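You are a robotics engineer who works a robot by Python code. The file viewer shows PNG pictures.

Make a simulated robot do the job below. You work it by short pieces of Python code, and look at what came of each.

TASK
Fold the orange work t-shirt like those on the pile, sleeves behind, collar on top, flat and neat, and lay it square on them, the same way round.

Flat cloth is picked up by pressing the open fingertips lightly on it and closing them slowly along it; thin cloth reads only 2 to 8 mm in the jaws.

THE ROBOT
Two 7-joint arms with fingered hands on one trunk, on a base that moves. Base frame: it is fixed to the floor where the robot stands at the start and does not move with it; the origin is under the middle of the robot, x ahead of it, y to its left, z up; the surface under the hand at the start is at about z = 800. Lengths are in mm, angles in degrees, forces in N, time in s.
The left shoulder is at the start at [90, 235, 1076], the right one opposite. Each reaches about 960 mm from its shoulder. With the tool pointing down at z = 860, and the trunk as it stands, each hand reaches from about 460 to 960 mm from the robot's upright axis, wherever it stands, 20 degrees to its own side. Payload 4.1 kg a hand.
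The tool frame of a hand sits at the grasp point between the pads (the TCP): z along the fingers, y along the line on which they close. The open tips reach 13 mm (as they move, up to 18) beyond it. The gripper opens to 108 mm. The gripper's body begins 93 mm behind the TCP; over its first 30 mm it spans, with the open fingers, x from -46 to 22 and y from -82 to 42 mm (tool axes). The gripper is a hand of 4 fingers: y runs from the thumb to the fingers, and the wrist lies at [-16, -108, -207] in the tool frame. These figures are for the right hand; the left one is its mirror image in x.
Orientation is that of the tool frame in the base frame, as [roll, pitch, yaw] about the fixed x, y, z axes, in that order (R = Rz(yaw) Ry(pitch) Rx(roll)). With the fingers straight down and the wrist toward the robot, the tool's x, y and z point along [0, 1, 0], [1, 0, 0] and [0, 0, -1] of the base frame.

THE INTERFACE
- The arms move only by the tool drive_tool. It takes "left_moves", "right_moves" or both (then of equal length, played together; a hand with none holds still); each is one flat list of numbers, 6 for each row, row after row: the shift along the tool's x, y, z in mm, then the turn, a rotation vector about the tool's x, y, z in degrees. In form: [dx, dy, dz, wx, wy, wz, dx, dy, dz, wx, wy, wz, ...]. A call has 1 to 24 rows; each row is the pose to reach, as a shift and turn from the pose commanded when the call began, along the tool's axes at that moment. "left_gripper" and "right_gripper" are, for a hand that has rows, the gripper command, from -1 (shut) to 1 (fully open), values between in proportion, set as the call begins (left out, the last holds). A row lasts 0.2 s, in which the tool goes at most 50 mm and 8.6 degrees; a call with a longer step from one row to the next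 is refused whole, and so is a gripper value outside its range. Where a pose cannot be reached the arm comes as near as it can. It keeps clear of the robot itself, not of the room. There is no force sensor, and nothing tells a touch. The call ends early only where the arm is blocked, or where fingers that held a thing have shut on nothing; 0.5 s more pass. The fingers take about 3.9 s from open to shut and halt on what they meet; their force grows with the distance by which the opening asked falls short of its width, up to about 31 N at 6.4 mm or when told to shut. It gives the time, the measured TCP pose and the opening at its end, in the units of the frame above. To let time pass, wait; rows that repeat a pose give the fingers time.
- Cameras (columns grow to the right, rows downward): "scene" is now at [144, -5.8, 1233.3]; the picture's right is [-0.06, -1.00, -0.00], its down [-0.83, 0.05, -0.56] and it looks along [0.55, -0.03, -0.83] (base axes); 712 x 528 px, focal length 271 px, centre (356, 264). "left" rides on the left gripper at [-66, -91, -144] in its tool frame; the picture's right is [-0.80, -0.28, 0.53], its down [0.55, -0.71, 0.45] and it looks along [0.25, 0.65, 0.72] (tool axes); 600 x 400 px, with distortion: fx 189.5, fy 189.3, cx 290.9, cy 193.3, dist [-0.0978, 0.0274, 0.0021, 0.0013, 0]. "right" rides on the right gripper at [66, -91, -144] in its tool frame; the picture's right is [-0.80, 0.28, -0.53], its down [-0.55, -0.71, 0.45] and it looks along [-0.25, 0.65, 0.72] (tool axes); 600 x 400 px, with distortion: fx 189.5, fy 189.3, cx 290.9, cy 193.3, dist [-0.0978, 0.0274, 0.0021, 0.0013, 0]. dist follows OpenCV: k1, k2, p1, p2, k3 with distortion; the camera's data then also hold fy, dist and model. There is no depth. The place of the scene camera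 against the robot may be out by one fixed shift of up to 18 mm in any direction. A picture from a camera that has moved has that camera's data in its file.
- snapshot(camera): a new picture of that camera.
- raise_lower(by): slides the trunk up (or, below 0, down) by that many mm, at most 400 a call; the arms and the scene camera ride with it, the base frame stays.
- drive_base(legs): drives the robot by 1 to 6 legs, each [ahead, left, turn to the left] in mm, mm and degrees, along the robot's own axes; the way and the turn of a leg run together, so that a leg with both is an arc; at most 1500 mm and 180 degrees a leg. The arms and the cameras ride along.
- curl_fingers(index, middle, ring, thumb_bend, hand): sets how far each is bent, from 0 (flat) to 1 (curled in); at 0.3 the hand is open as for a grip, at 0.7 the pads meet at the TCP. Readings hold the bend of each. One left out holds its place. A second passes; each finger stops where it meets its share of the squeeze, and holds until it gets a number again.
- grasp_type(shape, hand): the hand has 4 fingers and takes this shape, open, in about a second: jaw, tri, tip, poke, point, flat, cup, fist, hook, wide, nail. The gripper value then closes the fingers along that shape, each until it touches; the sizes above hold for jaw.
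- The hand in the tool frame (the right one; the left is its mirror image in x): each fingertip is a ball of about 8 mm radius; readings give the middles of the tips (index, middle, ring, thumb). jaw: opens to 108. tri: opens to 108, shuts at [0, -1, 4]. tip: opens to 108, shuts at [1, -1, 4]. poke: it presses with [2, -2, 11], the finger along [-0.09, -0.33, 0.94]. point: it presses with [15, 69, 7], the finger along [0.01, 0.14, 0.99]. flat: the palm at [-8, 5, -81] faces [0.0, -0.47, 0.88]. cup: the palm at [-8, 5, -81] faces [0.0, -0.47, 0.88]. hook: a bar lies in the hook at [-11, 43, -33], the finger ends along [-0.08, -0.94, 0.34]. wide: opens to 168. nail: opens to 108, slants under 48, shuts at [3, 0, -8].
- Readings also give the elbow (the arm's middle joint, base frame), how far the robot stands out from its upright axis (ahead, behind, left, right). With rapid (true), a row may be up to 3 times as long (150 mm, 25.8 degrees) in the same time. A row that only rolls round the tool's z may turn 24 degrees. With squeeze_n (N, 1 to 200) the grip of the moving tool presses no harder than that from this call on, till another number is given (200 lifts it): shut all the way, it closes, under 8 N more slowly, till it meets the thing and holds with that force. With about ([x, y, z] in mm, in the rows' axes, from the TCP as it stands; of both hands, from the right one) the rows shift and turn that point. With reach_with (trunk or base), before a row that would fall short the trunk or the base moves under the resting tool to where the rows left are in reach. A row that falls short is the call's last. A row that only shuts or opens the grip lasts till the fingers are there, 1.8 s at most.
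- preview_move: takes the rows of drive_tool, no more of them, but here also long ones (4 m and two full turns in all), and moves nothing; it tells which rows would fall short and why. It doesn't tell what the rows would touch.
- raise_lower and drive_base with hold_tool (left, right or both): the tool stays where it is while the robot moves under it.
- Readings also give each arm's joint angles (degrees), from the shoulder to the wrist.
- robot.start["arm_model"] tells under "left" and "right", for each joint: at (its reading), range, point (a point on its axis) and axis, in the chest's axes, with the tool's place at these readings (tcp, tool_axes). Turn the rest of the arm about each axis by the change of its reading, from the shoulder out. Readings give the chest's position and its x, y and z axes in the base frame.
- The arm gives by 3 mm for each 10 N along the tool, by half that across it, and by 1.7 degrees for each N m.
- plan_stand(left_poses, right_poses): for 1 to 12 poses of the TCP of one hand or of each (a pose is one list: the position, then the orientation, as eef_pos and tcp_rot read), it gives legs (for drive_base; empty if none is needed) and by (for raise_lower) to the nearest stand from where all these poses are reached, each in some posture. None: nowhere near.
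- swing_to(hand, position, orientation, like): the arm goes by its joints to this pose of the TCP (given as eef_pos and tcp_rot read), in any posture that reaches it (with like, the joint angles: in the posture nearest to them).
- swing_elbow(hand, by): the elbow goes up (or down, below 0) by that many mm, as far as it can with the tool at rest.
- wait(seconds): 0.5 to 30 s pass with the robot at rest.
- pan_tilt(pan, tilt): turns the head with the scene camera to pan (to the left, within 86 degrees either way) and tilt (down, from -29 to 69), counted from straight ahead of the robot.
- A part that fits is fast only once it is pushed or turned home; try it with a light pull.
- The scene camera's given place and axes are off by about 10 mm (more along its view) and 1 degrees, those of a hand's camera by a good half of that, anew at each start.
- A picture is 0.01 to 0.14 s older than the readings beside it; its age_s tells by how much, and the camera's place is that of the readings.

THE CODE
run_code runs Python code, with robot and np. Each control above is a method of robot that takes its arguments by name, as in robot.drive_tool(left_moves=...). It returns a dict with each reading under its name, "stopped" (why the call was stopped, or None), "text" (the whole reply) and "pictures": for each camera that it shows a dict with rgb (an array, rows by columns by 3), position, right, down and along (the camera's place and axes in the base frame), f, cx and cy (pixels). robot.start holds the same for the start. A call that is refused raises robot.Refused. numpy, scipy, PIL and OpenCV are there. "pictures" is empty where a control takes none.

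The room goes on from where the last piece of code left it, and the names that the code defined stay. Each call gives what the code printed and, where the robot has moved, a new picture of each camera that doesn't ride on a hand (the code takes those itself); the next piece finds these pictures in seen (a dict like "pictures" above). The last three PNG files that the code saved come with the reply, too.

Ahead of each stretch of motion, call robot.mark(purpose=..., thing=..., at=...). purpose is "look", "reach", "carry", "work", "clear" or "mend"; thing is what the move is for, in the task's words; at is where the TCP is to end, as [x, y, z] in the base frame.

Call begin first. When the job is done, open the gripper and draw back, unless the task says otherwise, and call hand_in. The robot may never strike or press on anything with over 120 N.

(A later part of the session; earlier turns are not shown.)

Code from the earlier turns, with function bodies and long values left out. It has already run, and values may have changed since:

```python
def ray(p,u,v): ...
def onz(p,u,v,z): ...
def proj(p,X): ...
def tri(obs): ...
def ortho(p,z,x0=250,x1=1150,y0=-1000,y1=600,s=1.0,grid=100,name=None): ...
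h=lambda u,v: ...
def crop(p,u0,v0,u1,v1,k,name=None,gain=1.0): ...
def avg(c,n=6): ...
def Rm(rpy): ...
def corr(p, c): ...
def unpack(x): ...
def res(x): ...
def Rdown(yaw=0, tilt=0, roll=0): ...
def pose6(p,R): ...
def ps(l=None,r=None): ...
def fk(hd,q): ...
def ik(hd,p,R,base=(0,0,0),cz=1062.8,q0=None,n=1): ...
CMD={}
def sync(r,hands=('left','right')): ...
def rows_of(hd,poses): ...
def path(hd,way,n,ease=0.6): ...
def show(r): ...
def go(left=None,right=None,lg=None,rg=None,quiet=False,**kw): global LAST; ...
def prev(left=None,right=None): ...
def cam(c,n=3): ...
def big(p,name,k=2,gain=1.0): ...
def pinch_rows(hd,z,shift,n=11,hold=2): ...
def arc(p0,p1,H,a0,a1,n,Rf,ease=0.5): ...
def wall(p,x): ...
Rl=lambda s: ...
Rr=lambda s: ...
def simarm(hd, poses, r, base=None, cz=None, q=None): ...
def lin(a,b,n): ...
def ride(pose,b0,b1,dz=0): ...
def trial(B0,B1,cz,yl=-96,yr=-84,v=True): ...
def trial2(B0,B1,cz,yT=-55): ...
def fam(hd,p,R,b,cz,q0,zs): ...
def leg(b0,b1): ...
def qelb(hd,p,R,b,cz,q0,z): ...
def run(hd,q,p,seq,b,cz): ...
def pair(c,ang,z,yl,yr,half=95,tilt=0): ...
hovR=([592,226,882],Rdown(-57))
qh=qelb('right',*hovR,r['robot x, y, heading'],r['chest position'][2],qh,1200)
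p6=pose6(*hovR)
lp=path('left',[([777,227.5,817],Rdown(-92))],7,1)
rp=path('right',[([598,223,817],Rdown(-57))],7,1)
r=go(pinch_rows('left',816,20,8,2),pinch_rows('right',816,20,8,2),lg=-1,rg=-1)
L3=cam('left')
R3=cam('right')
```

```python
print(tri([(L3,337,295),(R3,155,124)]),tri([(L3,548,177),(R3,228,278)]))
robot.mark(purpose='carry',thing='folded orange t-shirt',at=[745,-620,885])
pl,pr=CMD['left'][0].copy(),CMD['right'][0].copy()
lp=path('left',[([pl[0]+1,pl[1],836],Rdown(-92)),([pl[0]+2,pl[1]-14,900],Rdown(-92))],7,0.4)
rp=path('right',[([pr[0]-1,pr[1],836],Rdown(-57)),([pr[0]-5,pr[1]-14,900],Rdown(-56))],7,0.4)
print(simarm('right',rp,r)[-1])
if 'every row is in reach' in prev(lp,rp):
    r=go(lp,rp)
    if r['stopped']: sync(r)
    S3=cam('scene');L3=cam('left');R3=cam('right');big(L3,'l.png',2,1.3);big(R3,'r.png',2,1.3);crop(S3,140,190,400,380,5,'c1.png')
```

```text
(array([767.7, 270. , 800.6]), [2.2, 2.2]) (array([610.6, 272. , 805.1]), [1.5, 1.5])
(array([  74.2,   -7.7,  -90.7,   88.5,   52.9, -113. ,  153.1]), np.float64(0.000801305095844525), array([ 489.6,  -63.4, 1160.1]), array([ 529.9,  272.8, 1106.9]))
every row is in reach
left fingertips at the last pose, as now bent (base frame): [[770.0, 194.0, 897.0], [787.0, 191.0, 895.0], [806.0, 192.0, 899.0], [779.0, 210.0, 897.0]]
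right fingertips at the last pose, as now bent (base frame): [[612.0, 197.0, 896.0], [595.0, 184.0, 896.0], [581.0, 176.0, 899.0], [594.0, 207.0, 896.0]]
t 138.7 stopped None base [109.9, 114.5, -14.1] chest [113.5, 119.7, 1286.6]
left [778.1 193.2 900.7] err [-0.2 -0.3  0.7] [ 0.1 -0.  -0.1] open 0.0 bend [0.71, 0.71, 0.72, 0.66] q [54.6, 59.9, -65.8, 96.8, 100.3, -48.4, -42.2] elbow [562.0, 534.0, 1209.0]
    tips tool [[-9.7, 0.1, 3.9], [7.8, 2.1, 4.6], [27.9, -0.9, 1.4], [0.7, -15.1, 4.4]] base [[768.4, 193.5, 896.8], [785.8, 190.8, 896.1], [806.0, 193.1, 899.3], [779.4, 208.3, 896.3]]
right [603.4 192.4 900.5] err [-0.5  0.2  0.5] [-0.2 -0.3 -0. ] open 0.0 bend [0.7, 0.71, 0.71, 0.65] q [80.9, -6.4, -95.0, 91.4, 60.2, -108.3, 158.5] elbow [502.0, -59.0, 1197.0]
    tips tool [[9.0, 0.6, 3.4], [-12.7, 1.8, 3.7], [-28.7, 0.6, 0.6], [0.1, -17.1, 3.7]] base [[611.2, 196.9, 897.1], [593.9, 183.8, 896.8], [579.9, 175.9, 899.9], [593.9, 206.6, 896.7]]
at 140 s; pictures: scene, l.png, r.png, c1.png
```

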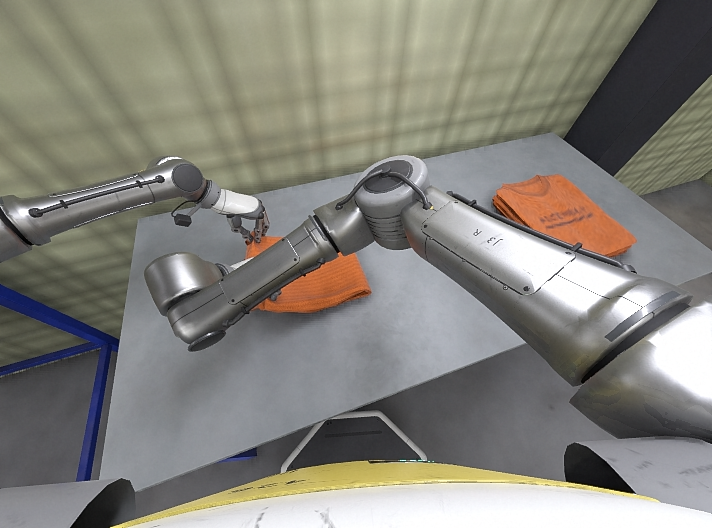

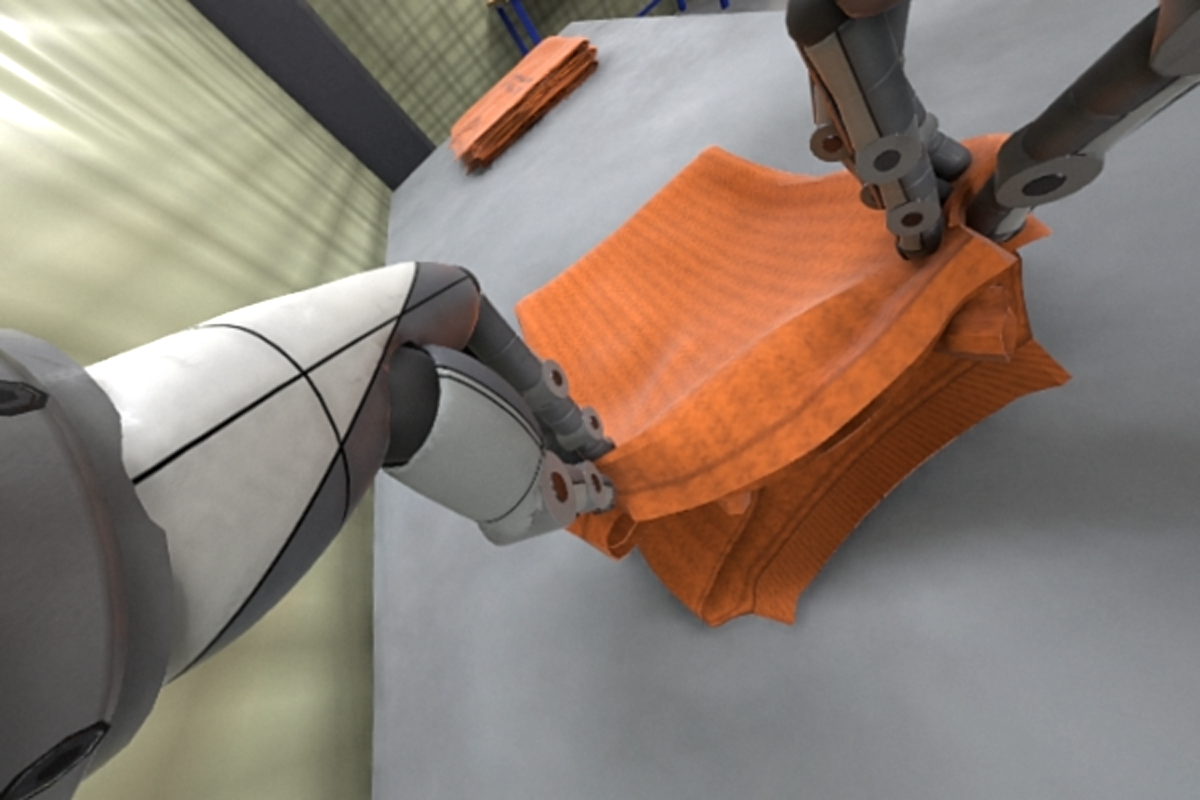

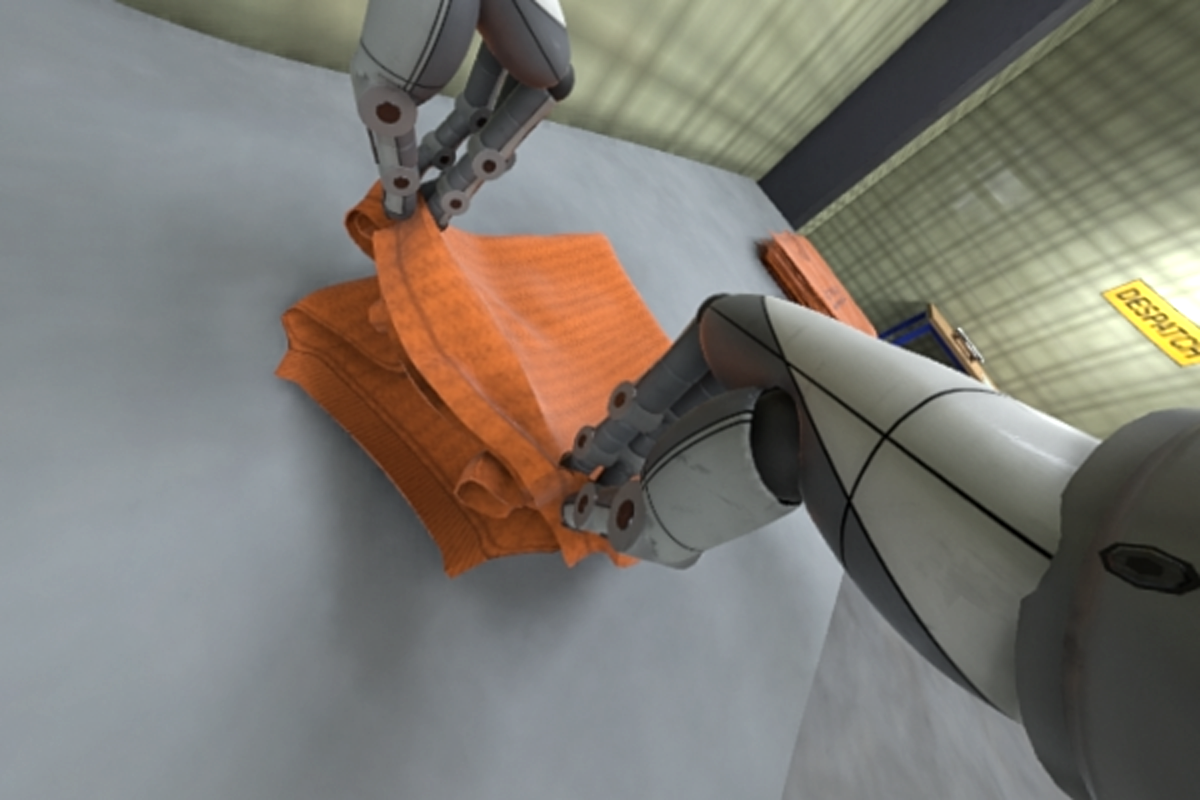

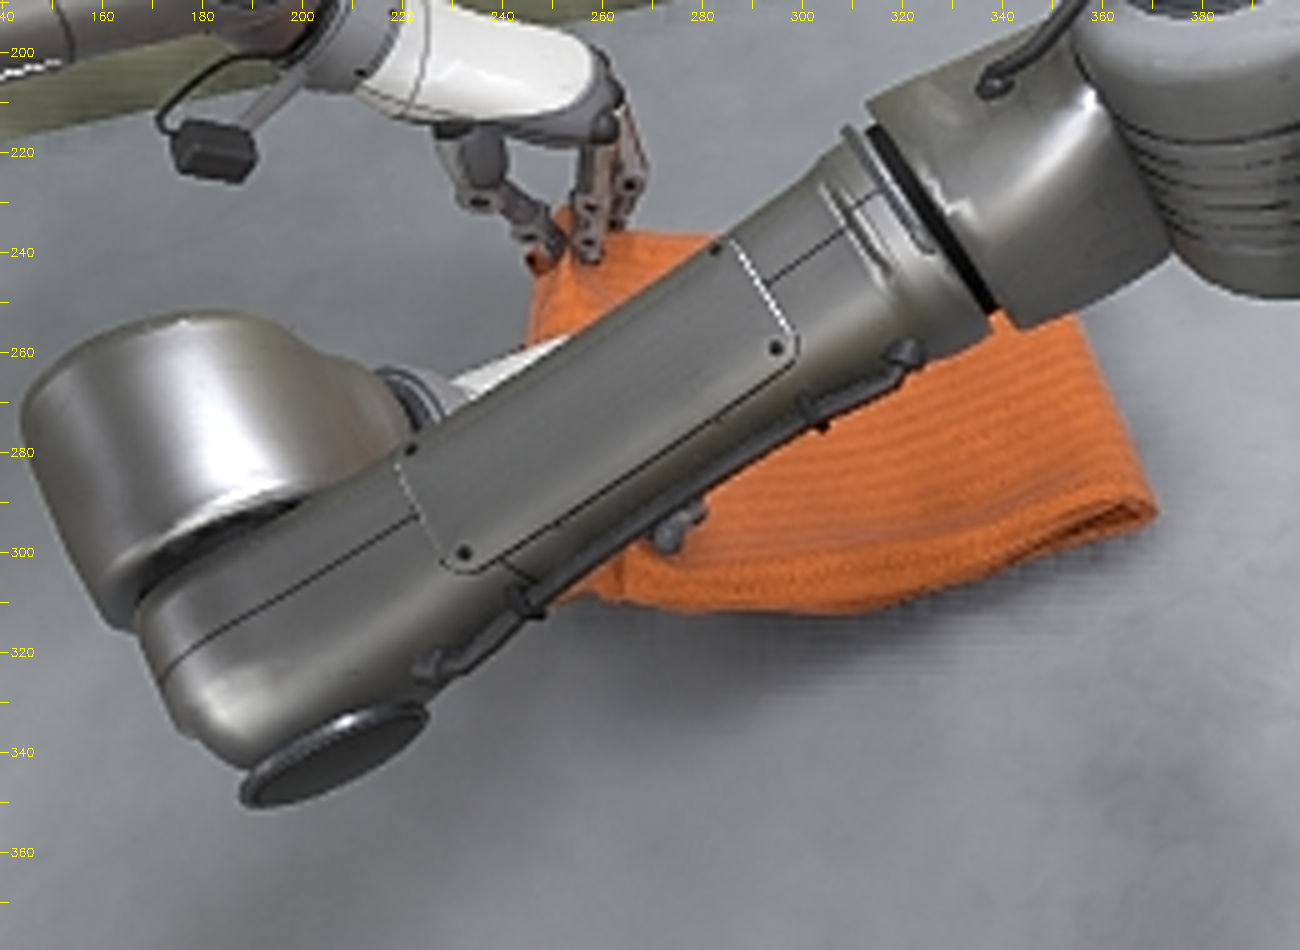

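```python
print('far shoulder',tri([(L3,*h(712,626)),(R3,*h(282,318))]),'far collar',tri([(L3,*h(793,624)),(R3,*h(276,374))]),'near collar',tri([(L3,*h(1071,377)),(R3,*h(450,577))]))
print('fold corners',tri([(L3,*h(716,146)),(S3,371,292)]),tri([(L3,*h(517,305)),(R3,*h(606,235))]))
print('far hem corner',tri([(L3,*h(617,558)),(R3,*h(347,215))]))
crop(L3,250,180,450,330,7,'c1.png',1.6);crop(R3,125,80,300,300,5,'c2.png',1.6);
```

```text
far shoulder (array([783.3, 266.8, 799.4]), [2.3, 2.3]) far collar (array([743.9, 281.7, 802. ]), [2.9, 2.9]) near collar (array([596.5, 253.7, 845.8]), [1.9, 1.9])
fold corners (array([562.3, -60.4, 828.5]), [1.2, 1.2]) (array([811.5, -51.2, 834.1]), [0.4, 0.4])
far hem corner (array([789.1, 232.2, 876.5]), [2.7, 2.7])
at 140 s; pictures: c1.png, c2.png
```

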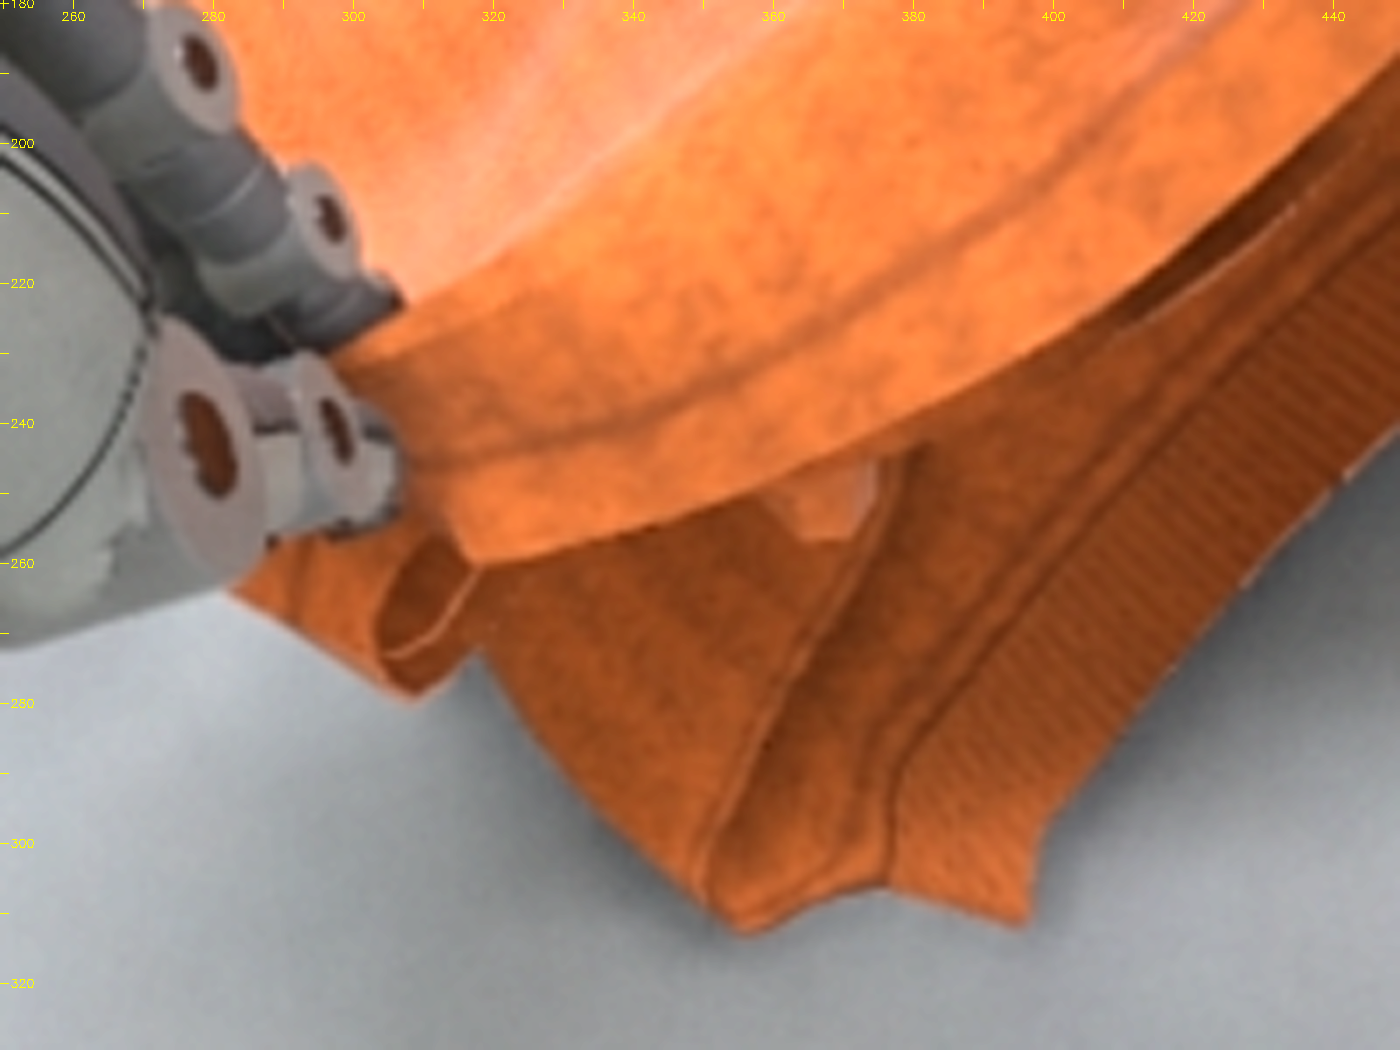

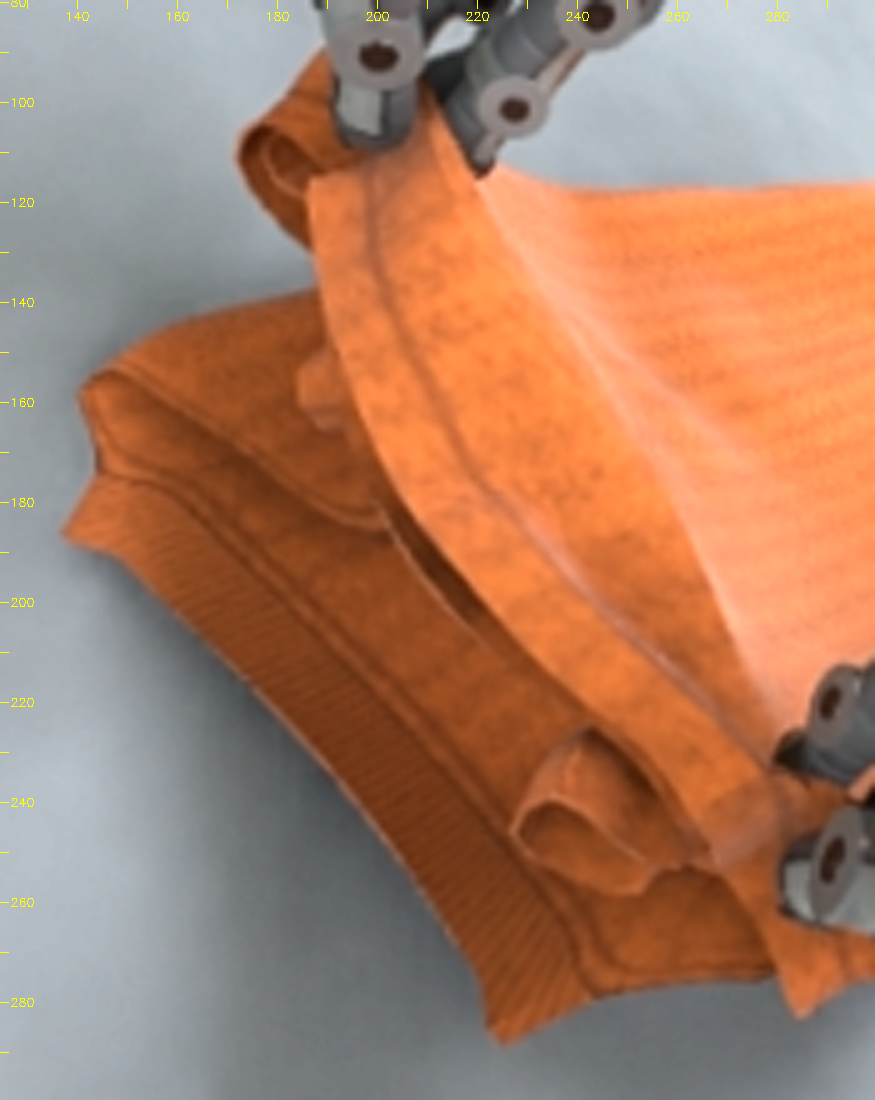

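```python
robot.mark(purpose='mend',thing='folded orange t-shirt, set down for a deeper pinch',at=[610,212,824])
lp=path('left',[([781,196,856],Rdown(-92))],7,0.8)
rp=path('right',[([608,208,850],Rdown(-57)),([610,212,824],Rdown(-57))],7,0.8)
r=go(lp,rp)
if r['stopped']: sync(r)
S3=cam('scene');L3=cam('left');R3=cam('right');big(L3,'l.png',2,1.3);big(R3,'r.png',2,1.3);ortho(L3,805,560,860,140,340,4,50,name='o_l.png');
```

```text
t 141.4 stopped None base [109.9, 114.5, -14.1] chest [113.1, 120.2, 1285.6]
left [780.6 195.5 855.8] err [-0.4 -0.5 -0.2] [-0.   0.  -0.1] open 0.0 bend [0.71, 0.71, 0.72, 0.66] q [52.5, 56.8, -67.4, 91.9, 100.4, -46.2, -46.4] elbow [562.0, 523.0, 1186.0]
    tips tool [[-9.7, 0.1, 3.9], [7.8, 2.1, 4.6], [27.9, -0.9, 1.4], [0.7, -15.1, 4.4]] base [[770.9, 195.8, 851.9], [788.3, 193.1, 851.2], [808.5, 195.4, 854.4], [781.9, 210.6, 851.4]]
right [609.8 212.5 825.4] err [-0.2  0.5  1.4] [-0.1  0.1  0.4] open 0.0 bend [0.7, 0.71, 0.72, 0.65] q [75.2, -13.3, -101.4, 76.9, 56.3, -101.0, 155.3] elbow [477.0, -24.0, 1154.0]
    tips tool [[9.0, 0.6, 3.4], [-12.7, 1.8, 3.7], [-27.5, 0.8, -0.1], [0.1, -17.1, 3.7]] base [[617.6, 217.0, 822.0], [600.2, 204.0, 821.7], [587.3, 196.7, 825.5], [600.5, 226.8, 821.7]]
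at 145 s; pictures: scene, l.png, r.png, o_l.png
```

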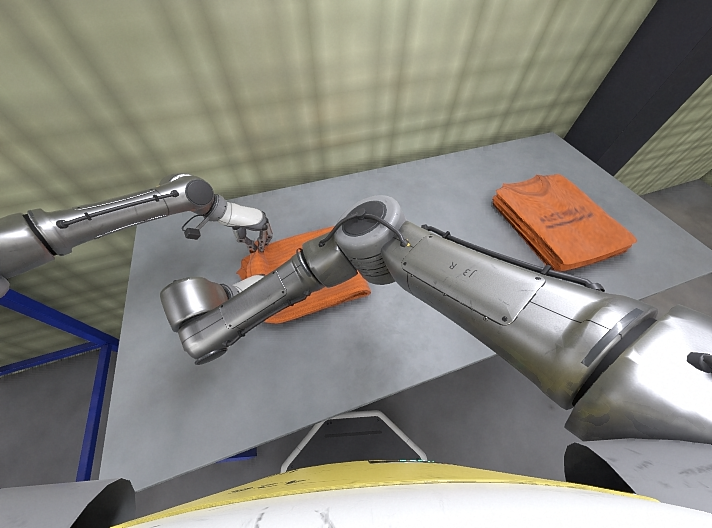

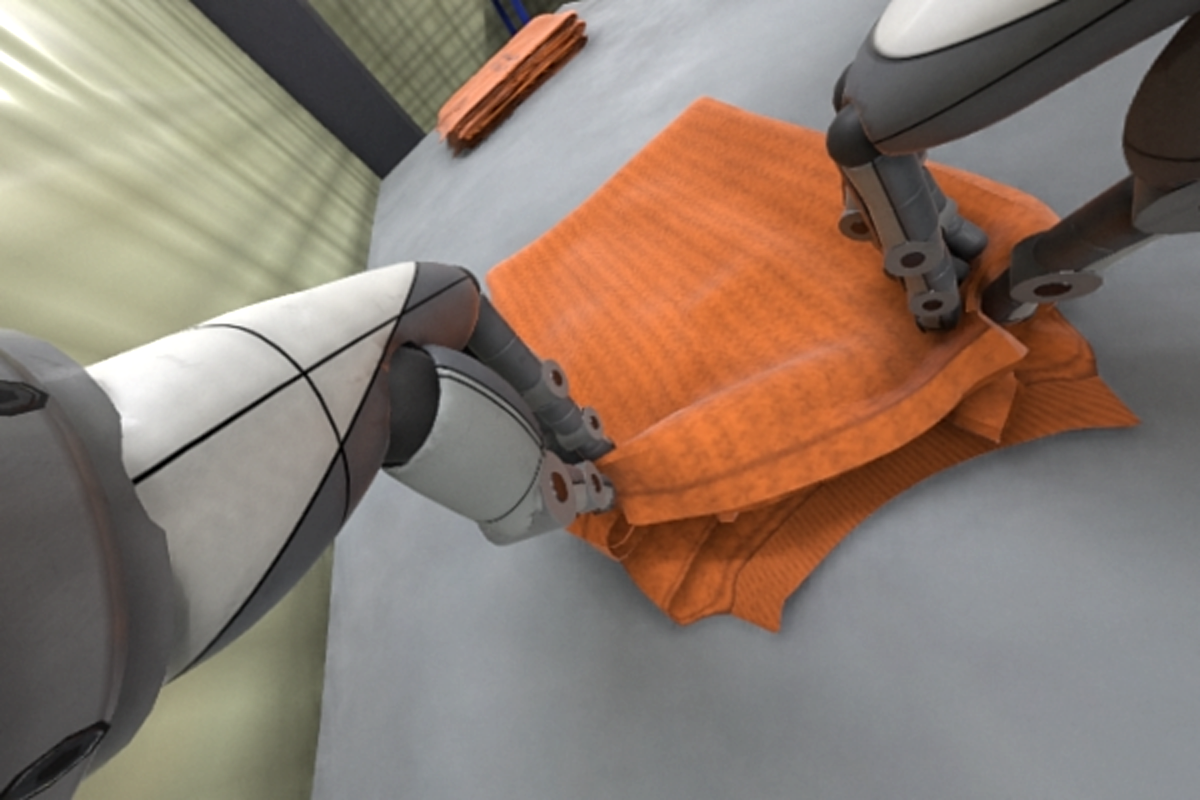

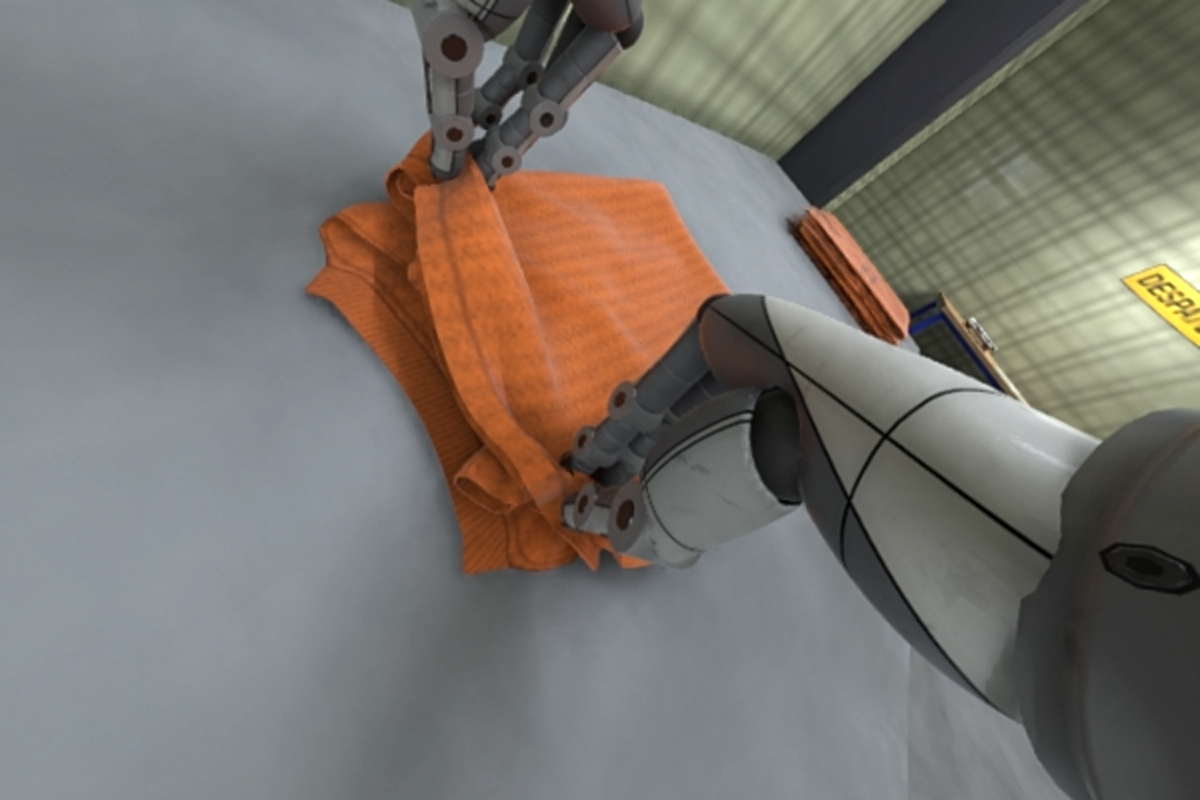

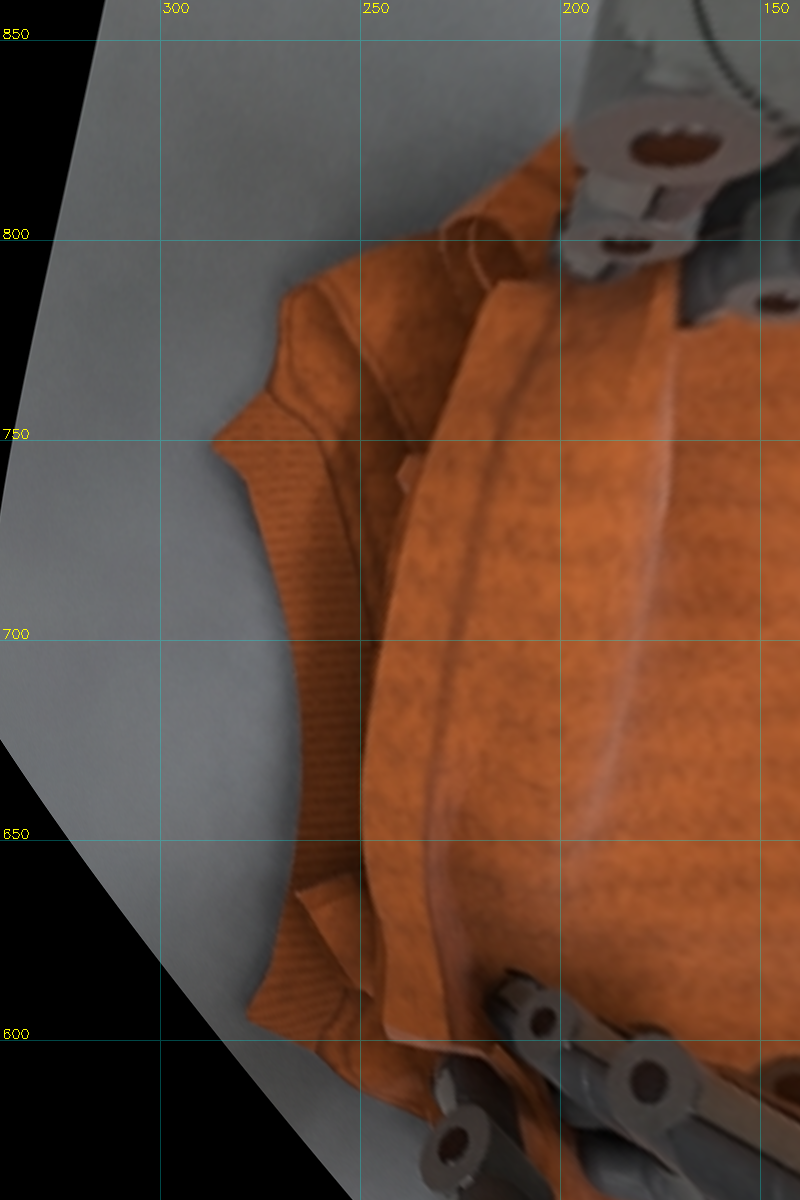

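```python
robot.mark(purpose='mend',thing='folded orange t-shirt, spread the corners for a deeper pinch',at=[774,222,845])
r=go(path('left',[([777,197,825],Rdown(-92))],4,0.8),path('right',[([610,212,823],Rdown(-57))],4,0.8),quiet=True)
def spread(hd,d,z,n,up):
    p,R=CMD[hd];o=[]
    for i in range(1,n+1):
        q=p-R[:,1]*d*i/n;q[2]=z;o.append((q,R))
    for dz in up: o.append((q+[0,0,dz],R))
    return o
r=go(spread('left',28,824,10,[8,20,26]),spread('right',28,823,10,[8,20,27]),lg=0.1,rg=0.1)
if r['stopped']: sync(r)
S3=cam('scene');L3=cam('left');R3=cam('right');big(L3,'l.png',2,1.3);big(R3,'r.png',2,1.3);ortho(L3,810,540,860,140,340,3.6,50,name='o_l.png');
```

```text
t 148.1 stopped None base [109.9, 114.4, -14.1] chest [113.2, 120.2, 1286.4]
left [778.  213.3 824.5] err [  0.  -11.7 -25.5] [-0.   0.  -0.1] open 60.5 bend [0.48, 0.48, 0.48, 0.46] q [49.3, 56.0, -66.6, 89.0, 101.0, -45.5, -51.1] elbow [553.0, 526.0, 1170.0]
    tips tool [[-7.9, 36.5, 4.4], [9.3, 38.4, 5.0], [27.1, 37.3, 0.1], [4.0, -38.2, 2.6]] base [[768.8, 177.1, 820.1], [785.9, 174.6, 819.5], [803.7, 175.0, 824.4], [783.4, 251.3, 821.9]]
right [603.9 222.  823.5] err [  9.1 -13.5 -26.5] [-0.  -0.   0.4] open 60.9 bend [0.48, 0.48, 0.48, 0.48] q [72.9, -14.7, -100.1, 75.4, 53.8, -102.7, 154.3] elbow [470.0, -18.0, 1142.0]
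    tips tool [[8.9, 38.5, 4.5], [-9.7, 37.1, 3.7], [-28.1, 37.8, -0.4], [-4.3, -38.0, 3.4]] base [[632.5, 194.8, 819.0], [616.2, 185.7, 819.8], [601.2, 175.0, 823.9], [579.4, 251.4, 820.1]]
at 148 s; pictures: scene, l.png, r.png, o_l.png
```

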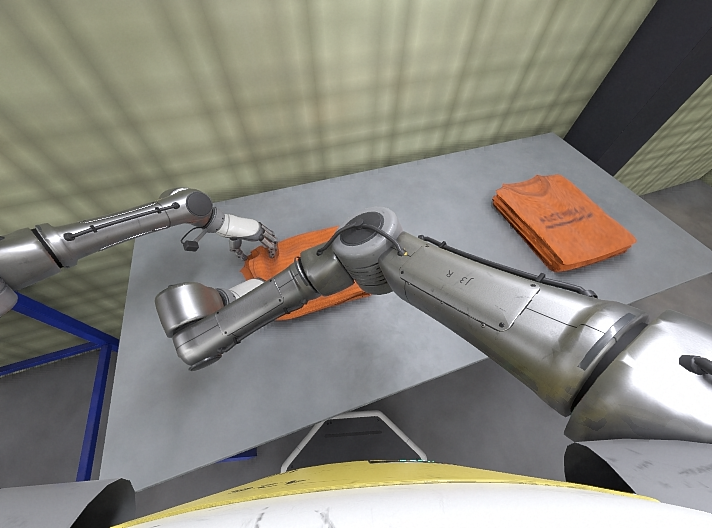

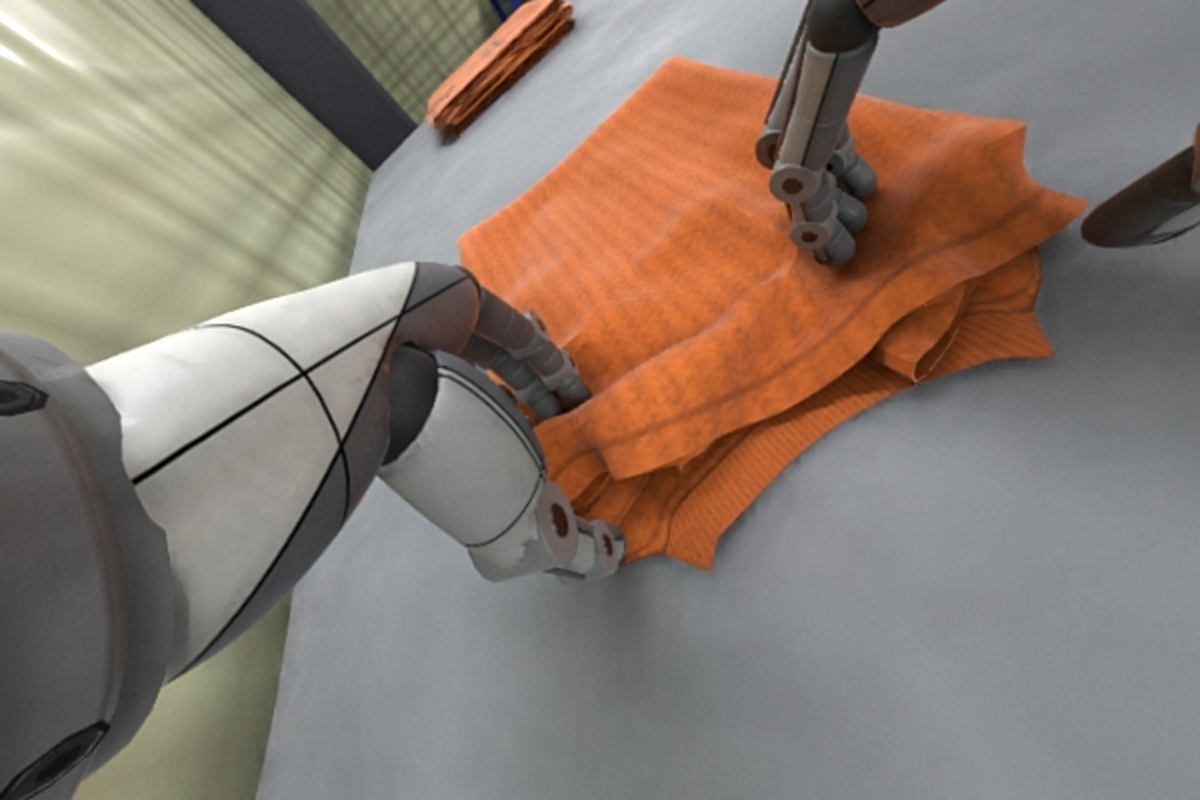

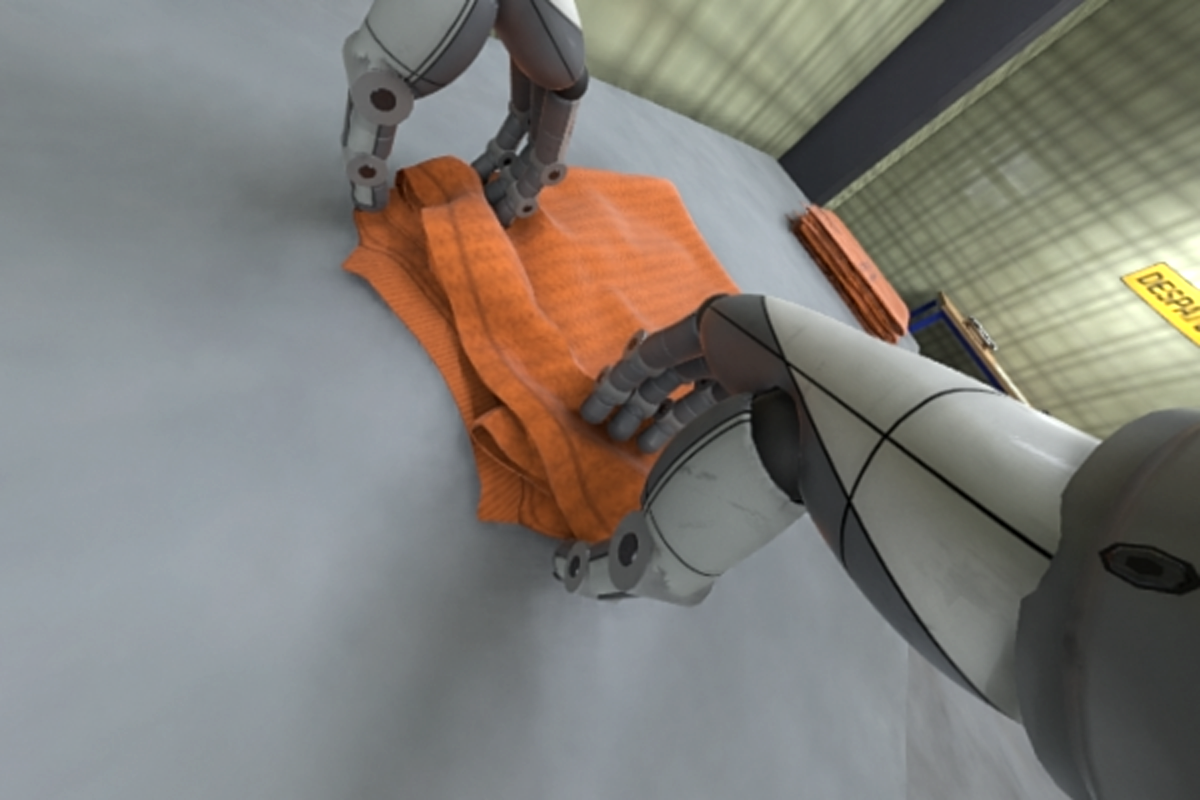

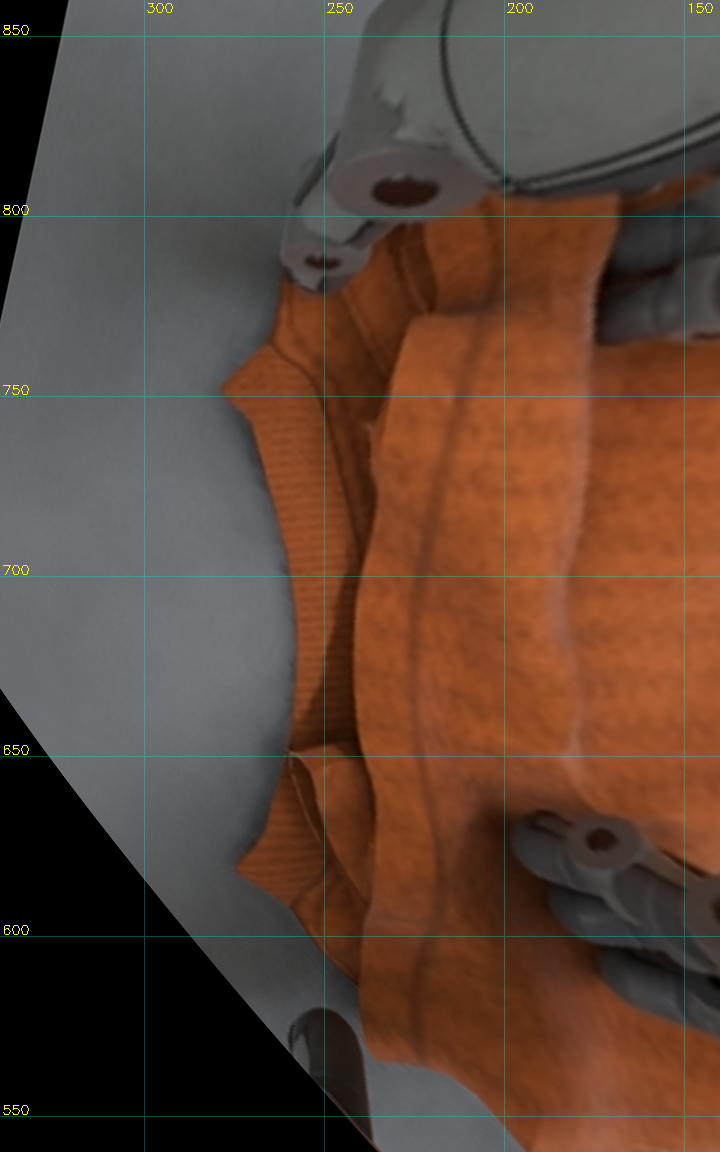

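```python
print(r['text'][-700:])
ortho(S3,815,500,880,-120,320,2.6,50,name='o_s.png');crop(L3,250,20,600,300,4,'c1.png',1.4);crop(R3,160,60,380,300,5,'c2.png',1.4);
```

```text
8.1, 37.8, -0.4], [-4.3, -38.0, 3.4]]
right_joint angles: [72.9, -14.7, -100.1, 75.4, 53.8, -102.7, 154.3]
right_elbow: [470.0, -18.0, 1142.0]
right hand out of reach, approached as far as the arm can: row 6 (row 6: the arm would meet the robot's body; short by 6.0 mm and 0.0 degrees)
left joints allow a turn about the tool's z of: [140.0, -40.0]
right joints allow a turn about the tool's z of: [0.0, -200.0]
trunk travel left (down, up): [-793.0, 147.0]
robot x, y, heading: [109.9, 114.4, -14.1]
stands out: [680.0, 290.0, 580.0, 320.0]
chest position: [113.2, 120.2, 1286.4]
chest axes: [[0.9704, -0.2413, -0.0039], [0.2413, 0.9704, -0.0024], [0.0044, 0.0014, 1.0]]
head pan, tilt: [-3.4, 56.1]
at 148 s; pictures: o_s.png, c1.png, c2.png
```

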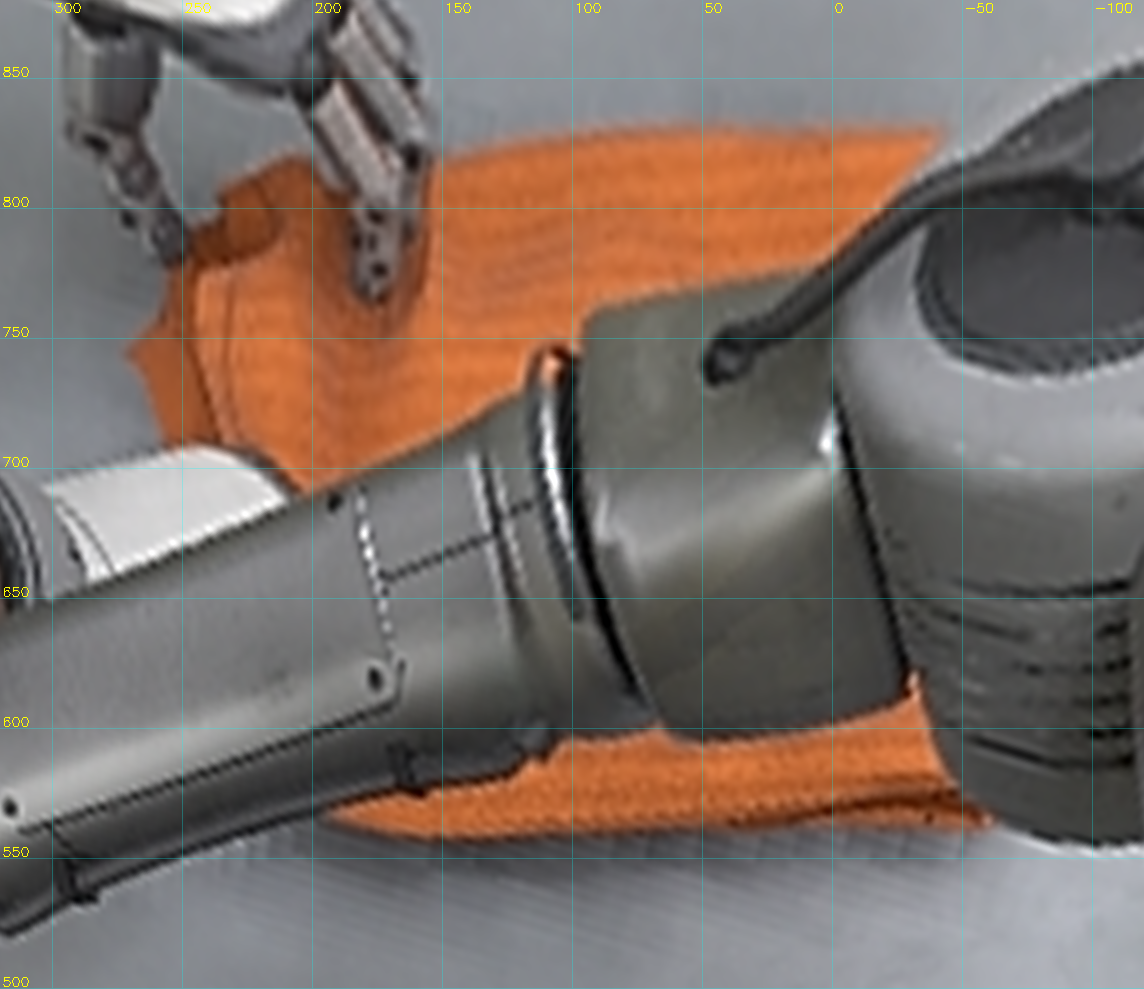

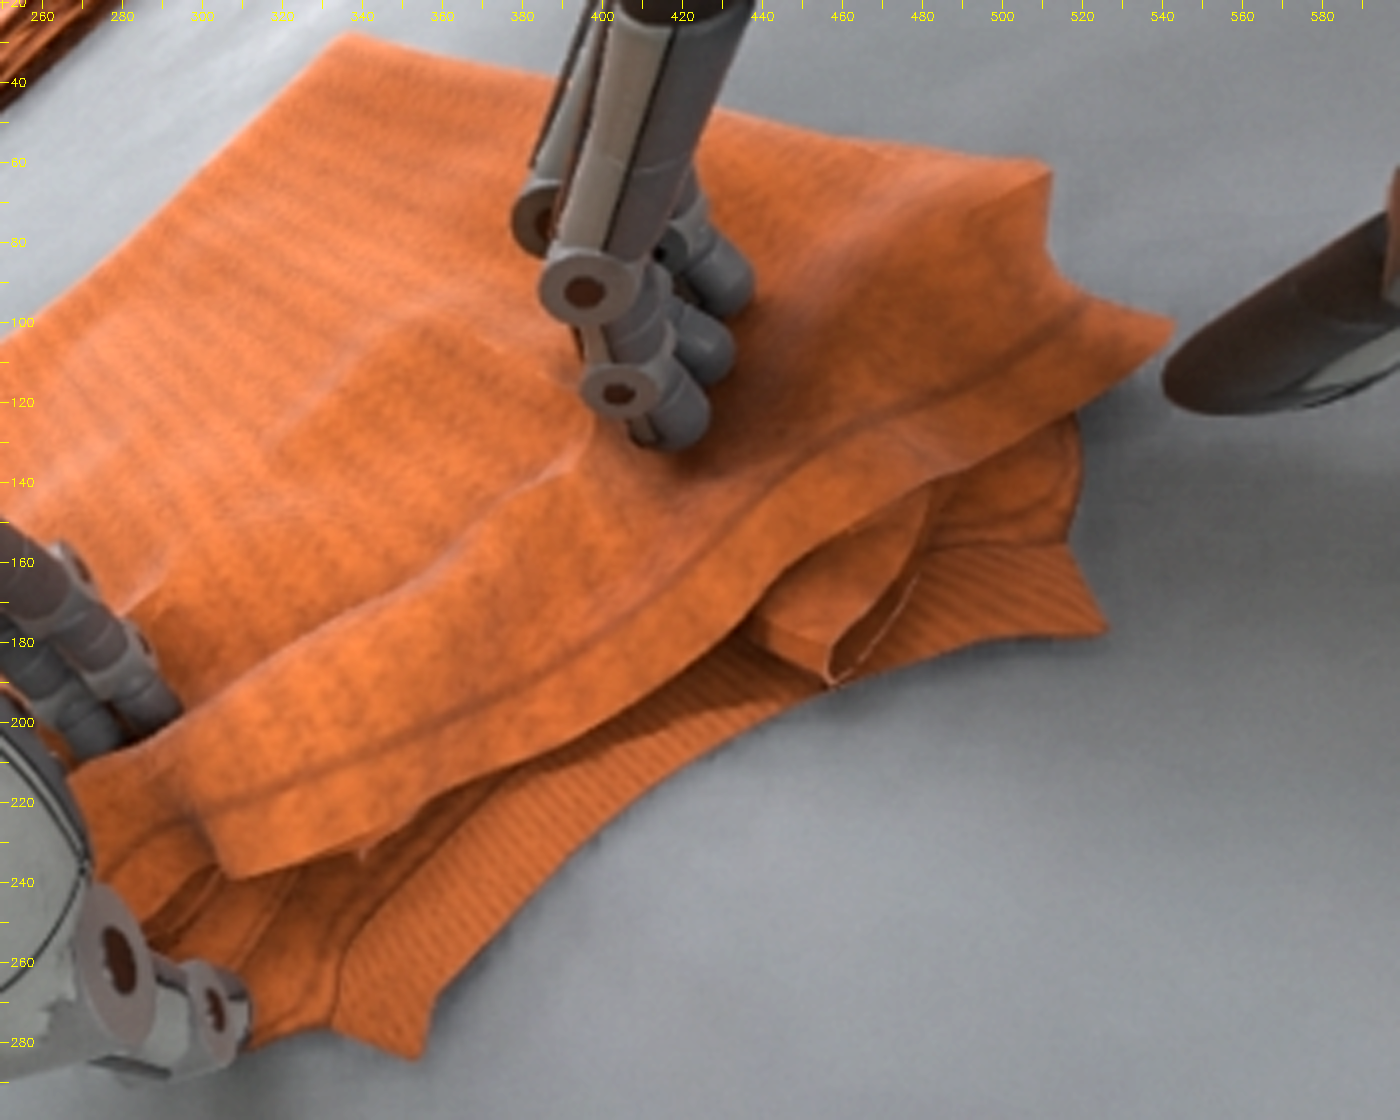

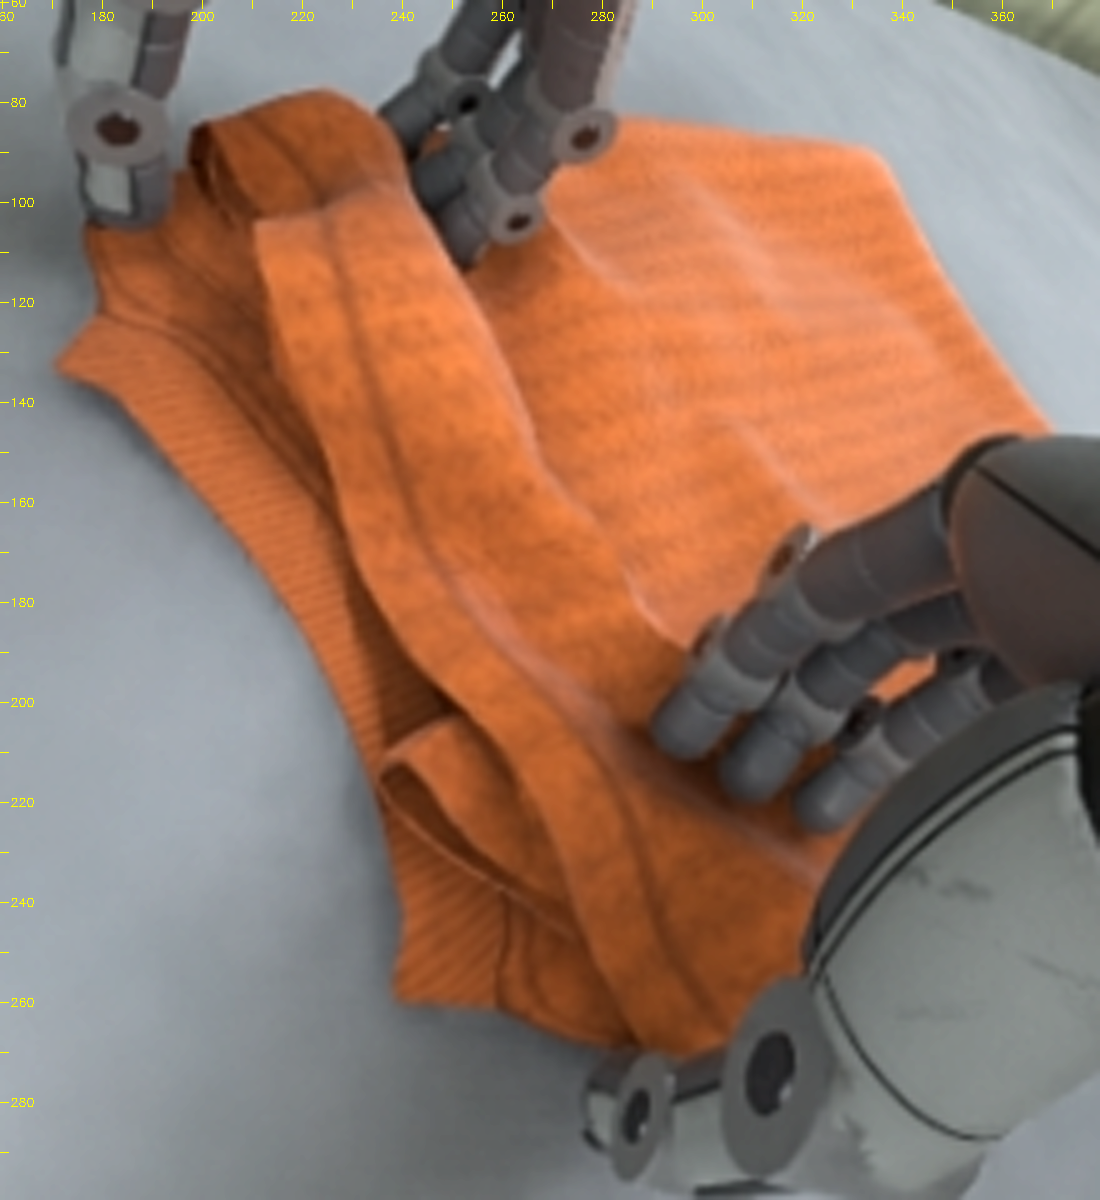

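```python
sync(r)
robot.mark(purpose='mend',thing='folded orange t-shirt, deeper pinch at the shoulder corners',at=[772,206,817])
lp=path('left',[([778,214,836],Rdown(-92)),([773,208,850],Rdown(-92))],4,0.6)
rp=path('right',[([604,221,836],Rdown(-57)),([612,202,850],Rdown(-58))],4,0.6)
if 'every row is in reach' in prev(lp,rp):
    r=go(lp,rp)
    S3=cam('scene');L3=cam('left');R3=cam('right');big(L3,'l.png',2,1.3);big(R3,'r.png',2,1.3);ortho(L3,810,540,860,140,340,3.6,50,name='o_l.png');
```

```text
every row is in reach
left fingertips at the last pose, as now bent (base frame): [[763.0, 171.0, 845.0], [781.0, 171.0, 844.0], [799.0, 170.0, 850.0], [778.0, 246.0, 846.0]]
right fingertips at the last pose, as now bent (base frame): [[640.0, 174.0, 846.0], [624.0, 164.0, 846.0], [608.0, 155.0, 850.0], [589.0, 232.0, 847.0]]
t 149.5 stopped None base [109.9, 114.5, -14.1] chest [113.3, 120.1, 1286.4]
left [772.5 207.9 849.4] err [-0.5 -0.1 -0.6] [ 0.1 -0.  -0.2] open 60.3 bend [0.48, 0.48, 0.48, 0.46] q [50.4, 58.0, -66.4, 93.3, 99.7, -46.0, -47.0] elbow [553.0, 534.0, 1183.0]
    tips tool [[-7.9, 36.5, 4.4], [9.3, 36.3, 4.4], [28.6, 38.1, -0.2], [4.0, -38.2, 2.6]] base [[763.2, 171.7, 844.9], [780.4, 171.3, 844.9], [799.6, 168.7, 849.5], [778.0, 245.9, 846.9]]
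right [611.9 201.8 849.8] err [-0.1 -0.2 -0.2] [ 0.1  0.1 -0.2] open 60.9 bend [0.48, 0.48, 0.48, 0.48] q [74.1, -10.6, -96.8, 80.9, 54.4, -106.1, 155.2] elbow [482.0, -42.0, 1153.0]
    tips tool [[8.9, 38.5, 4.5], [-9.7, 37.1, 3.7], [-28.1, 37.8, -0.4], [-4.3, -38.0, 3.4]] base [[639.7, 173.8, 845.2], [623.2, 165.2, 846.0], [607.9, 154.9, 850.1], [588.2, 231.8, 846.5]]
at 149 s; pictures: scene, l.png, r.png, o_l.png
```

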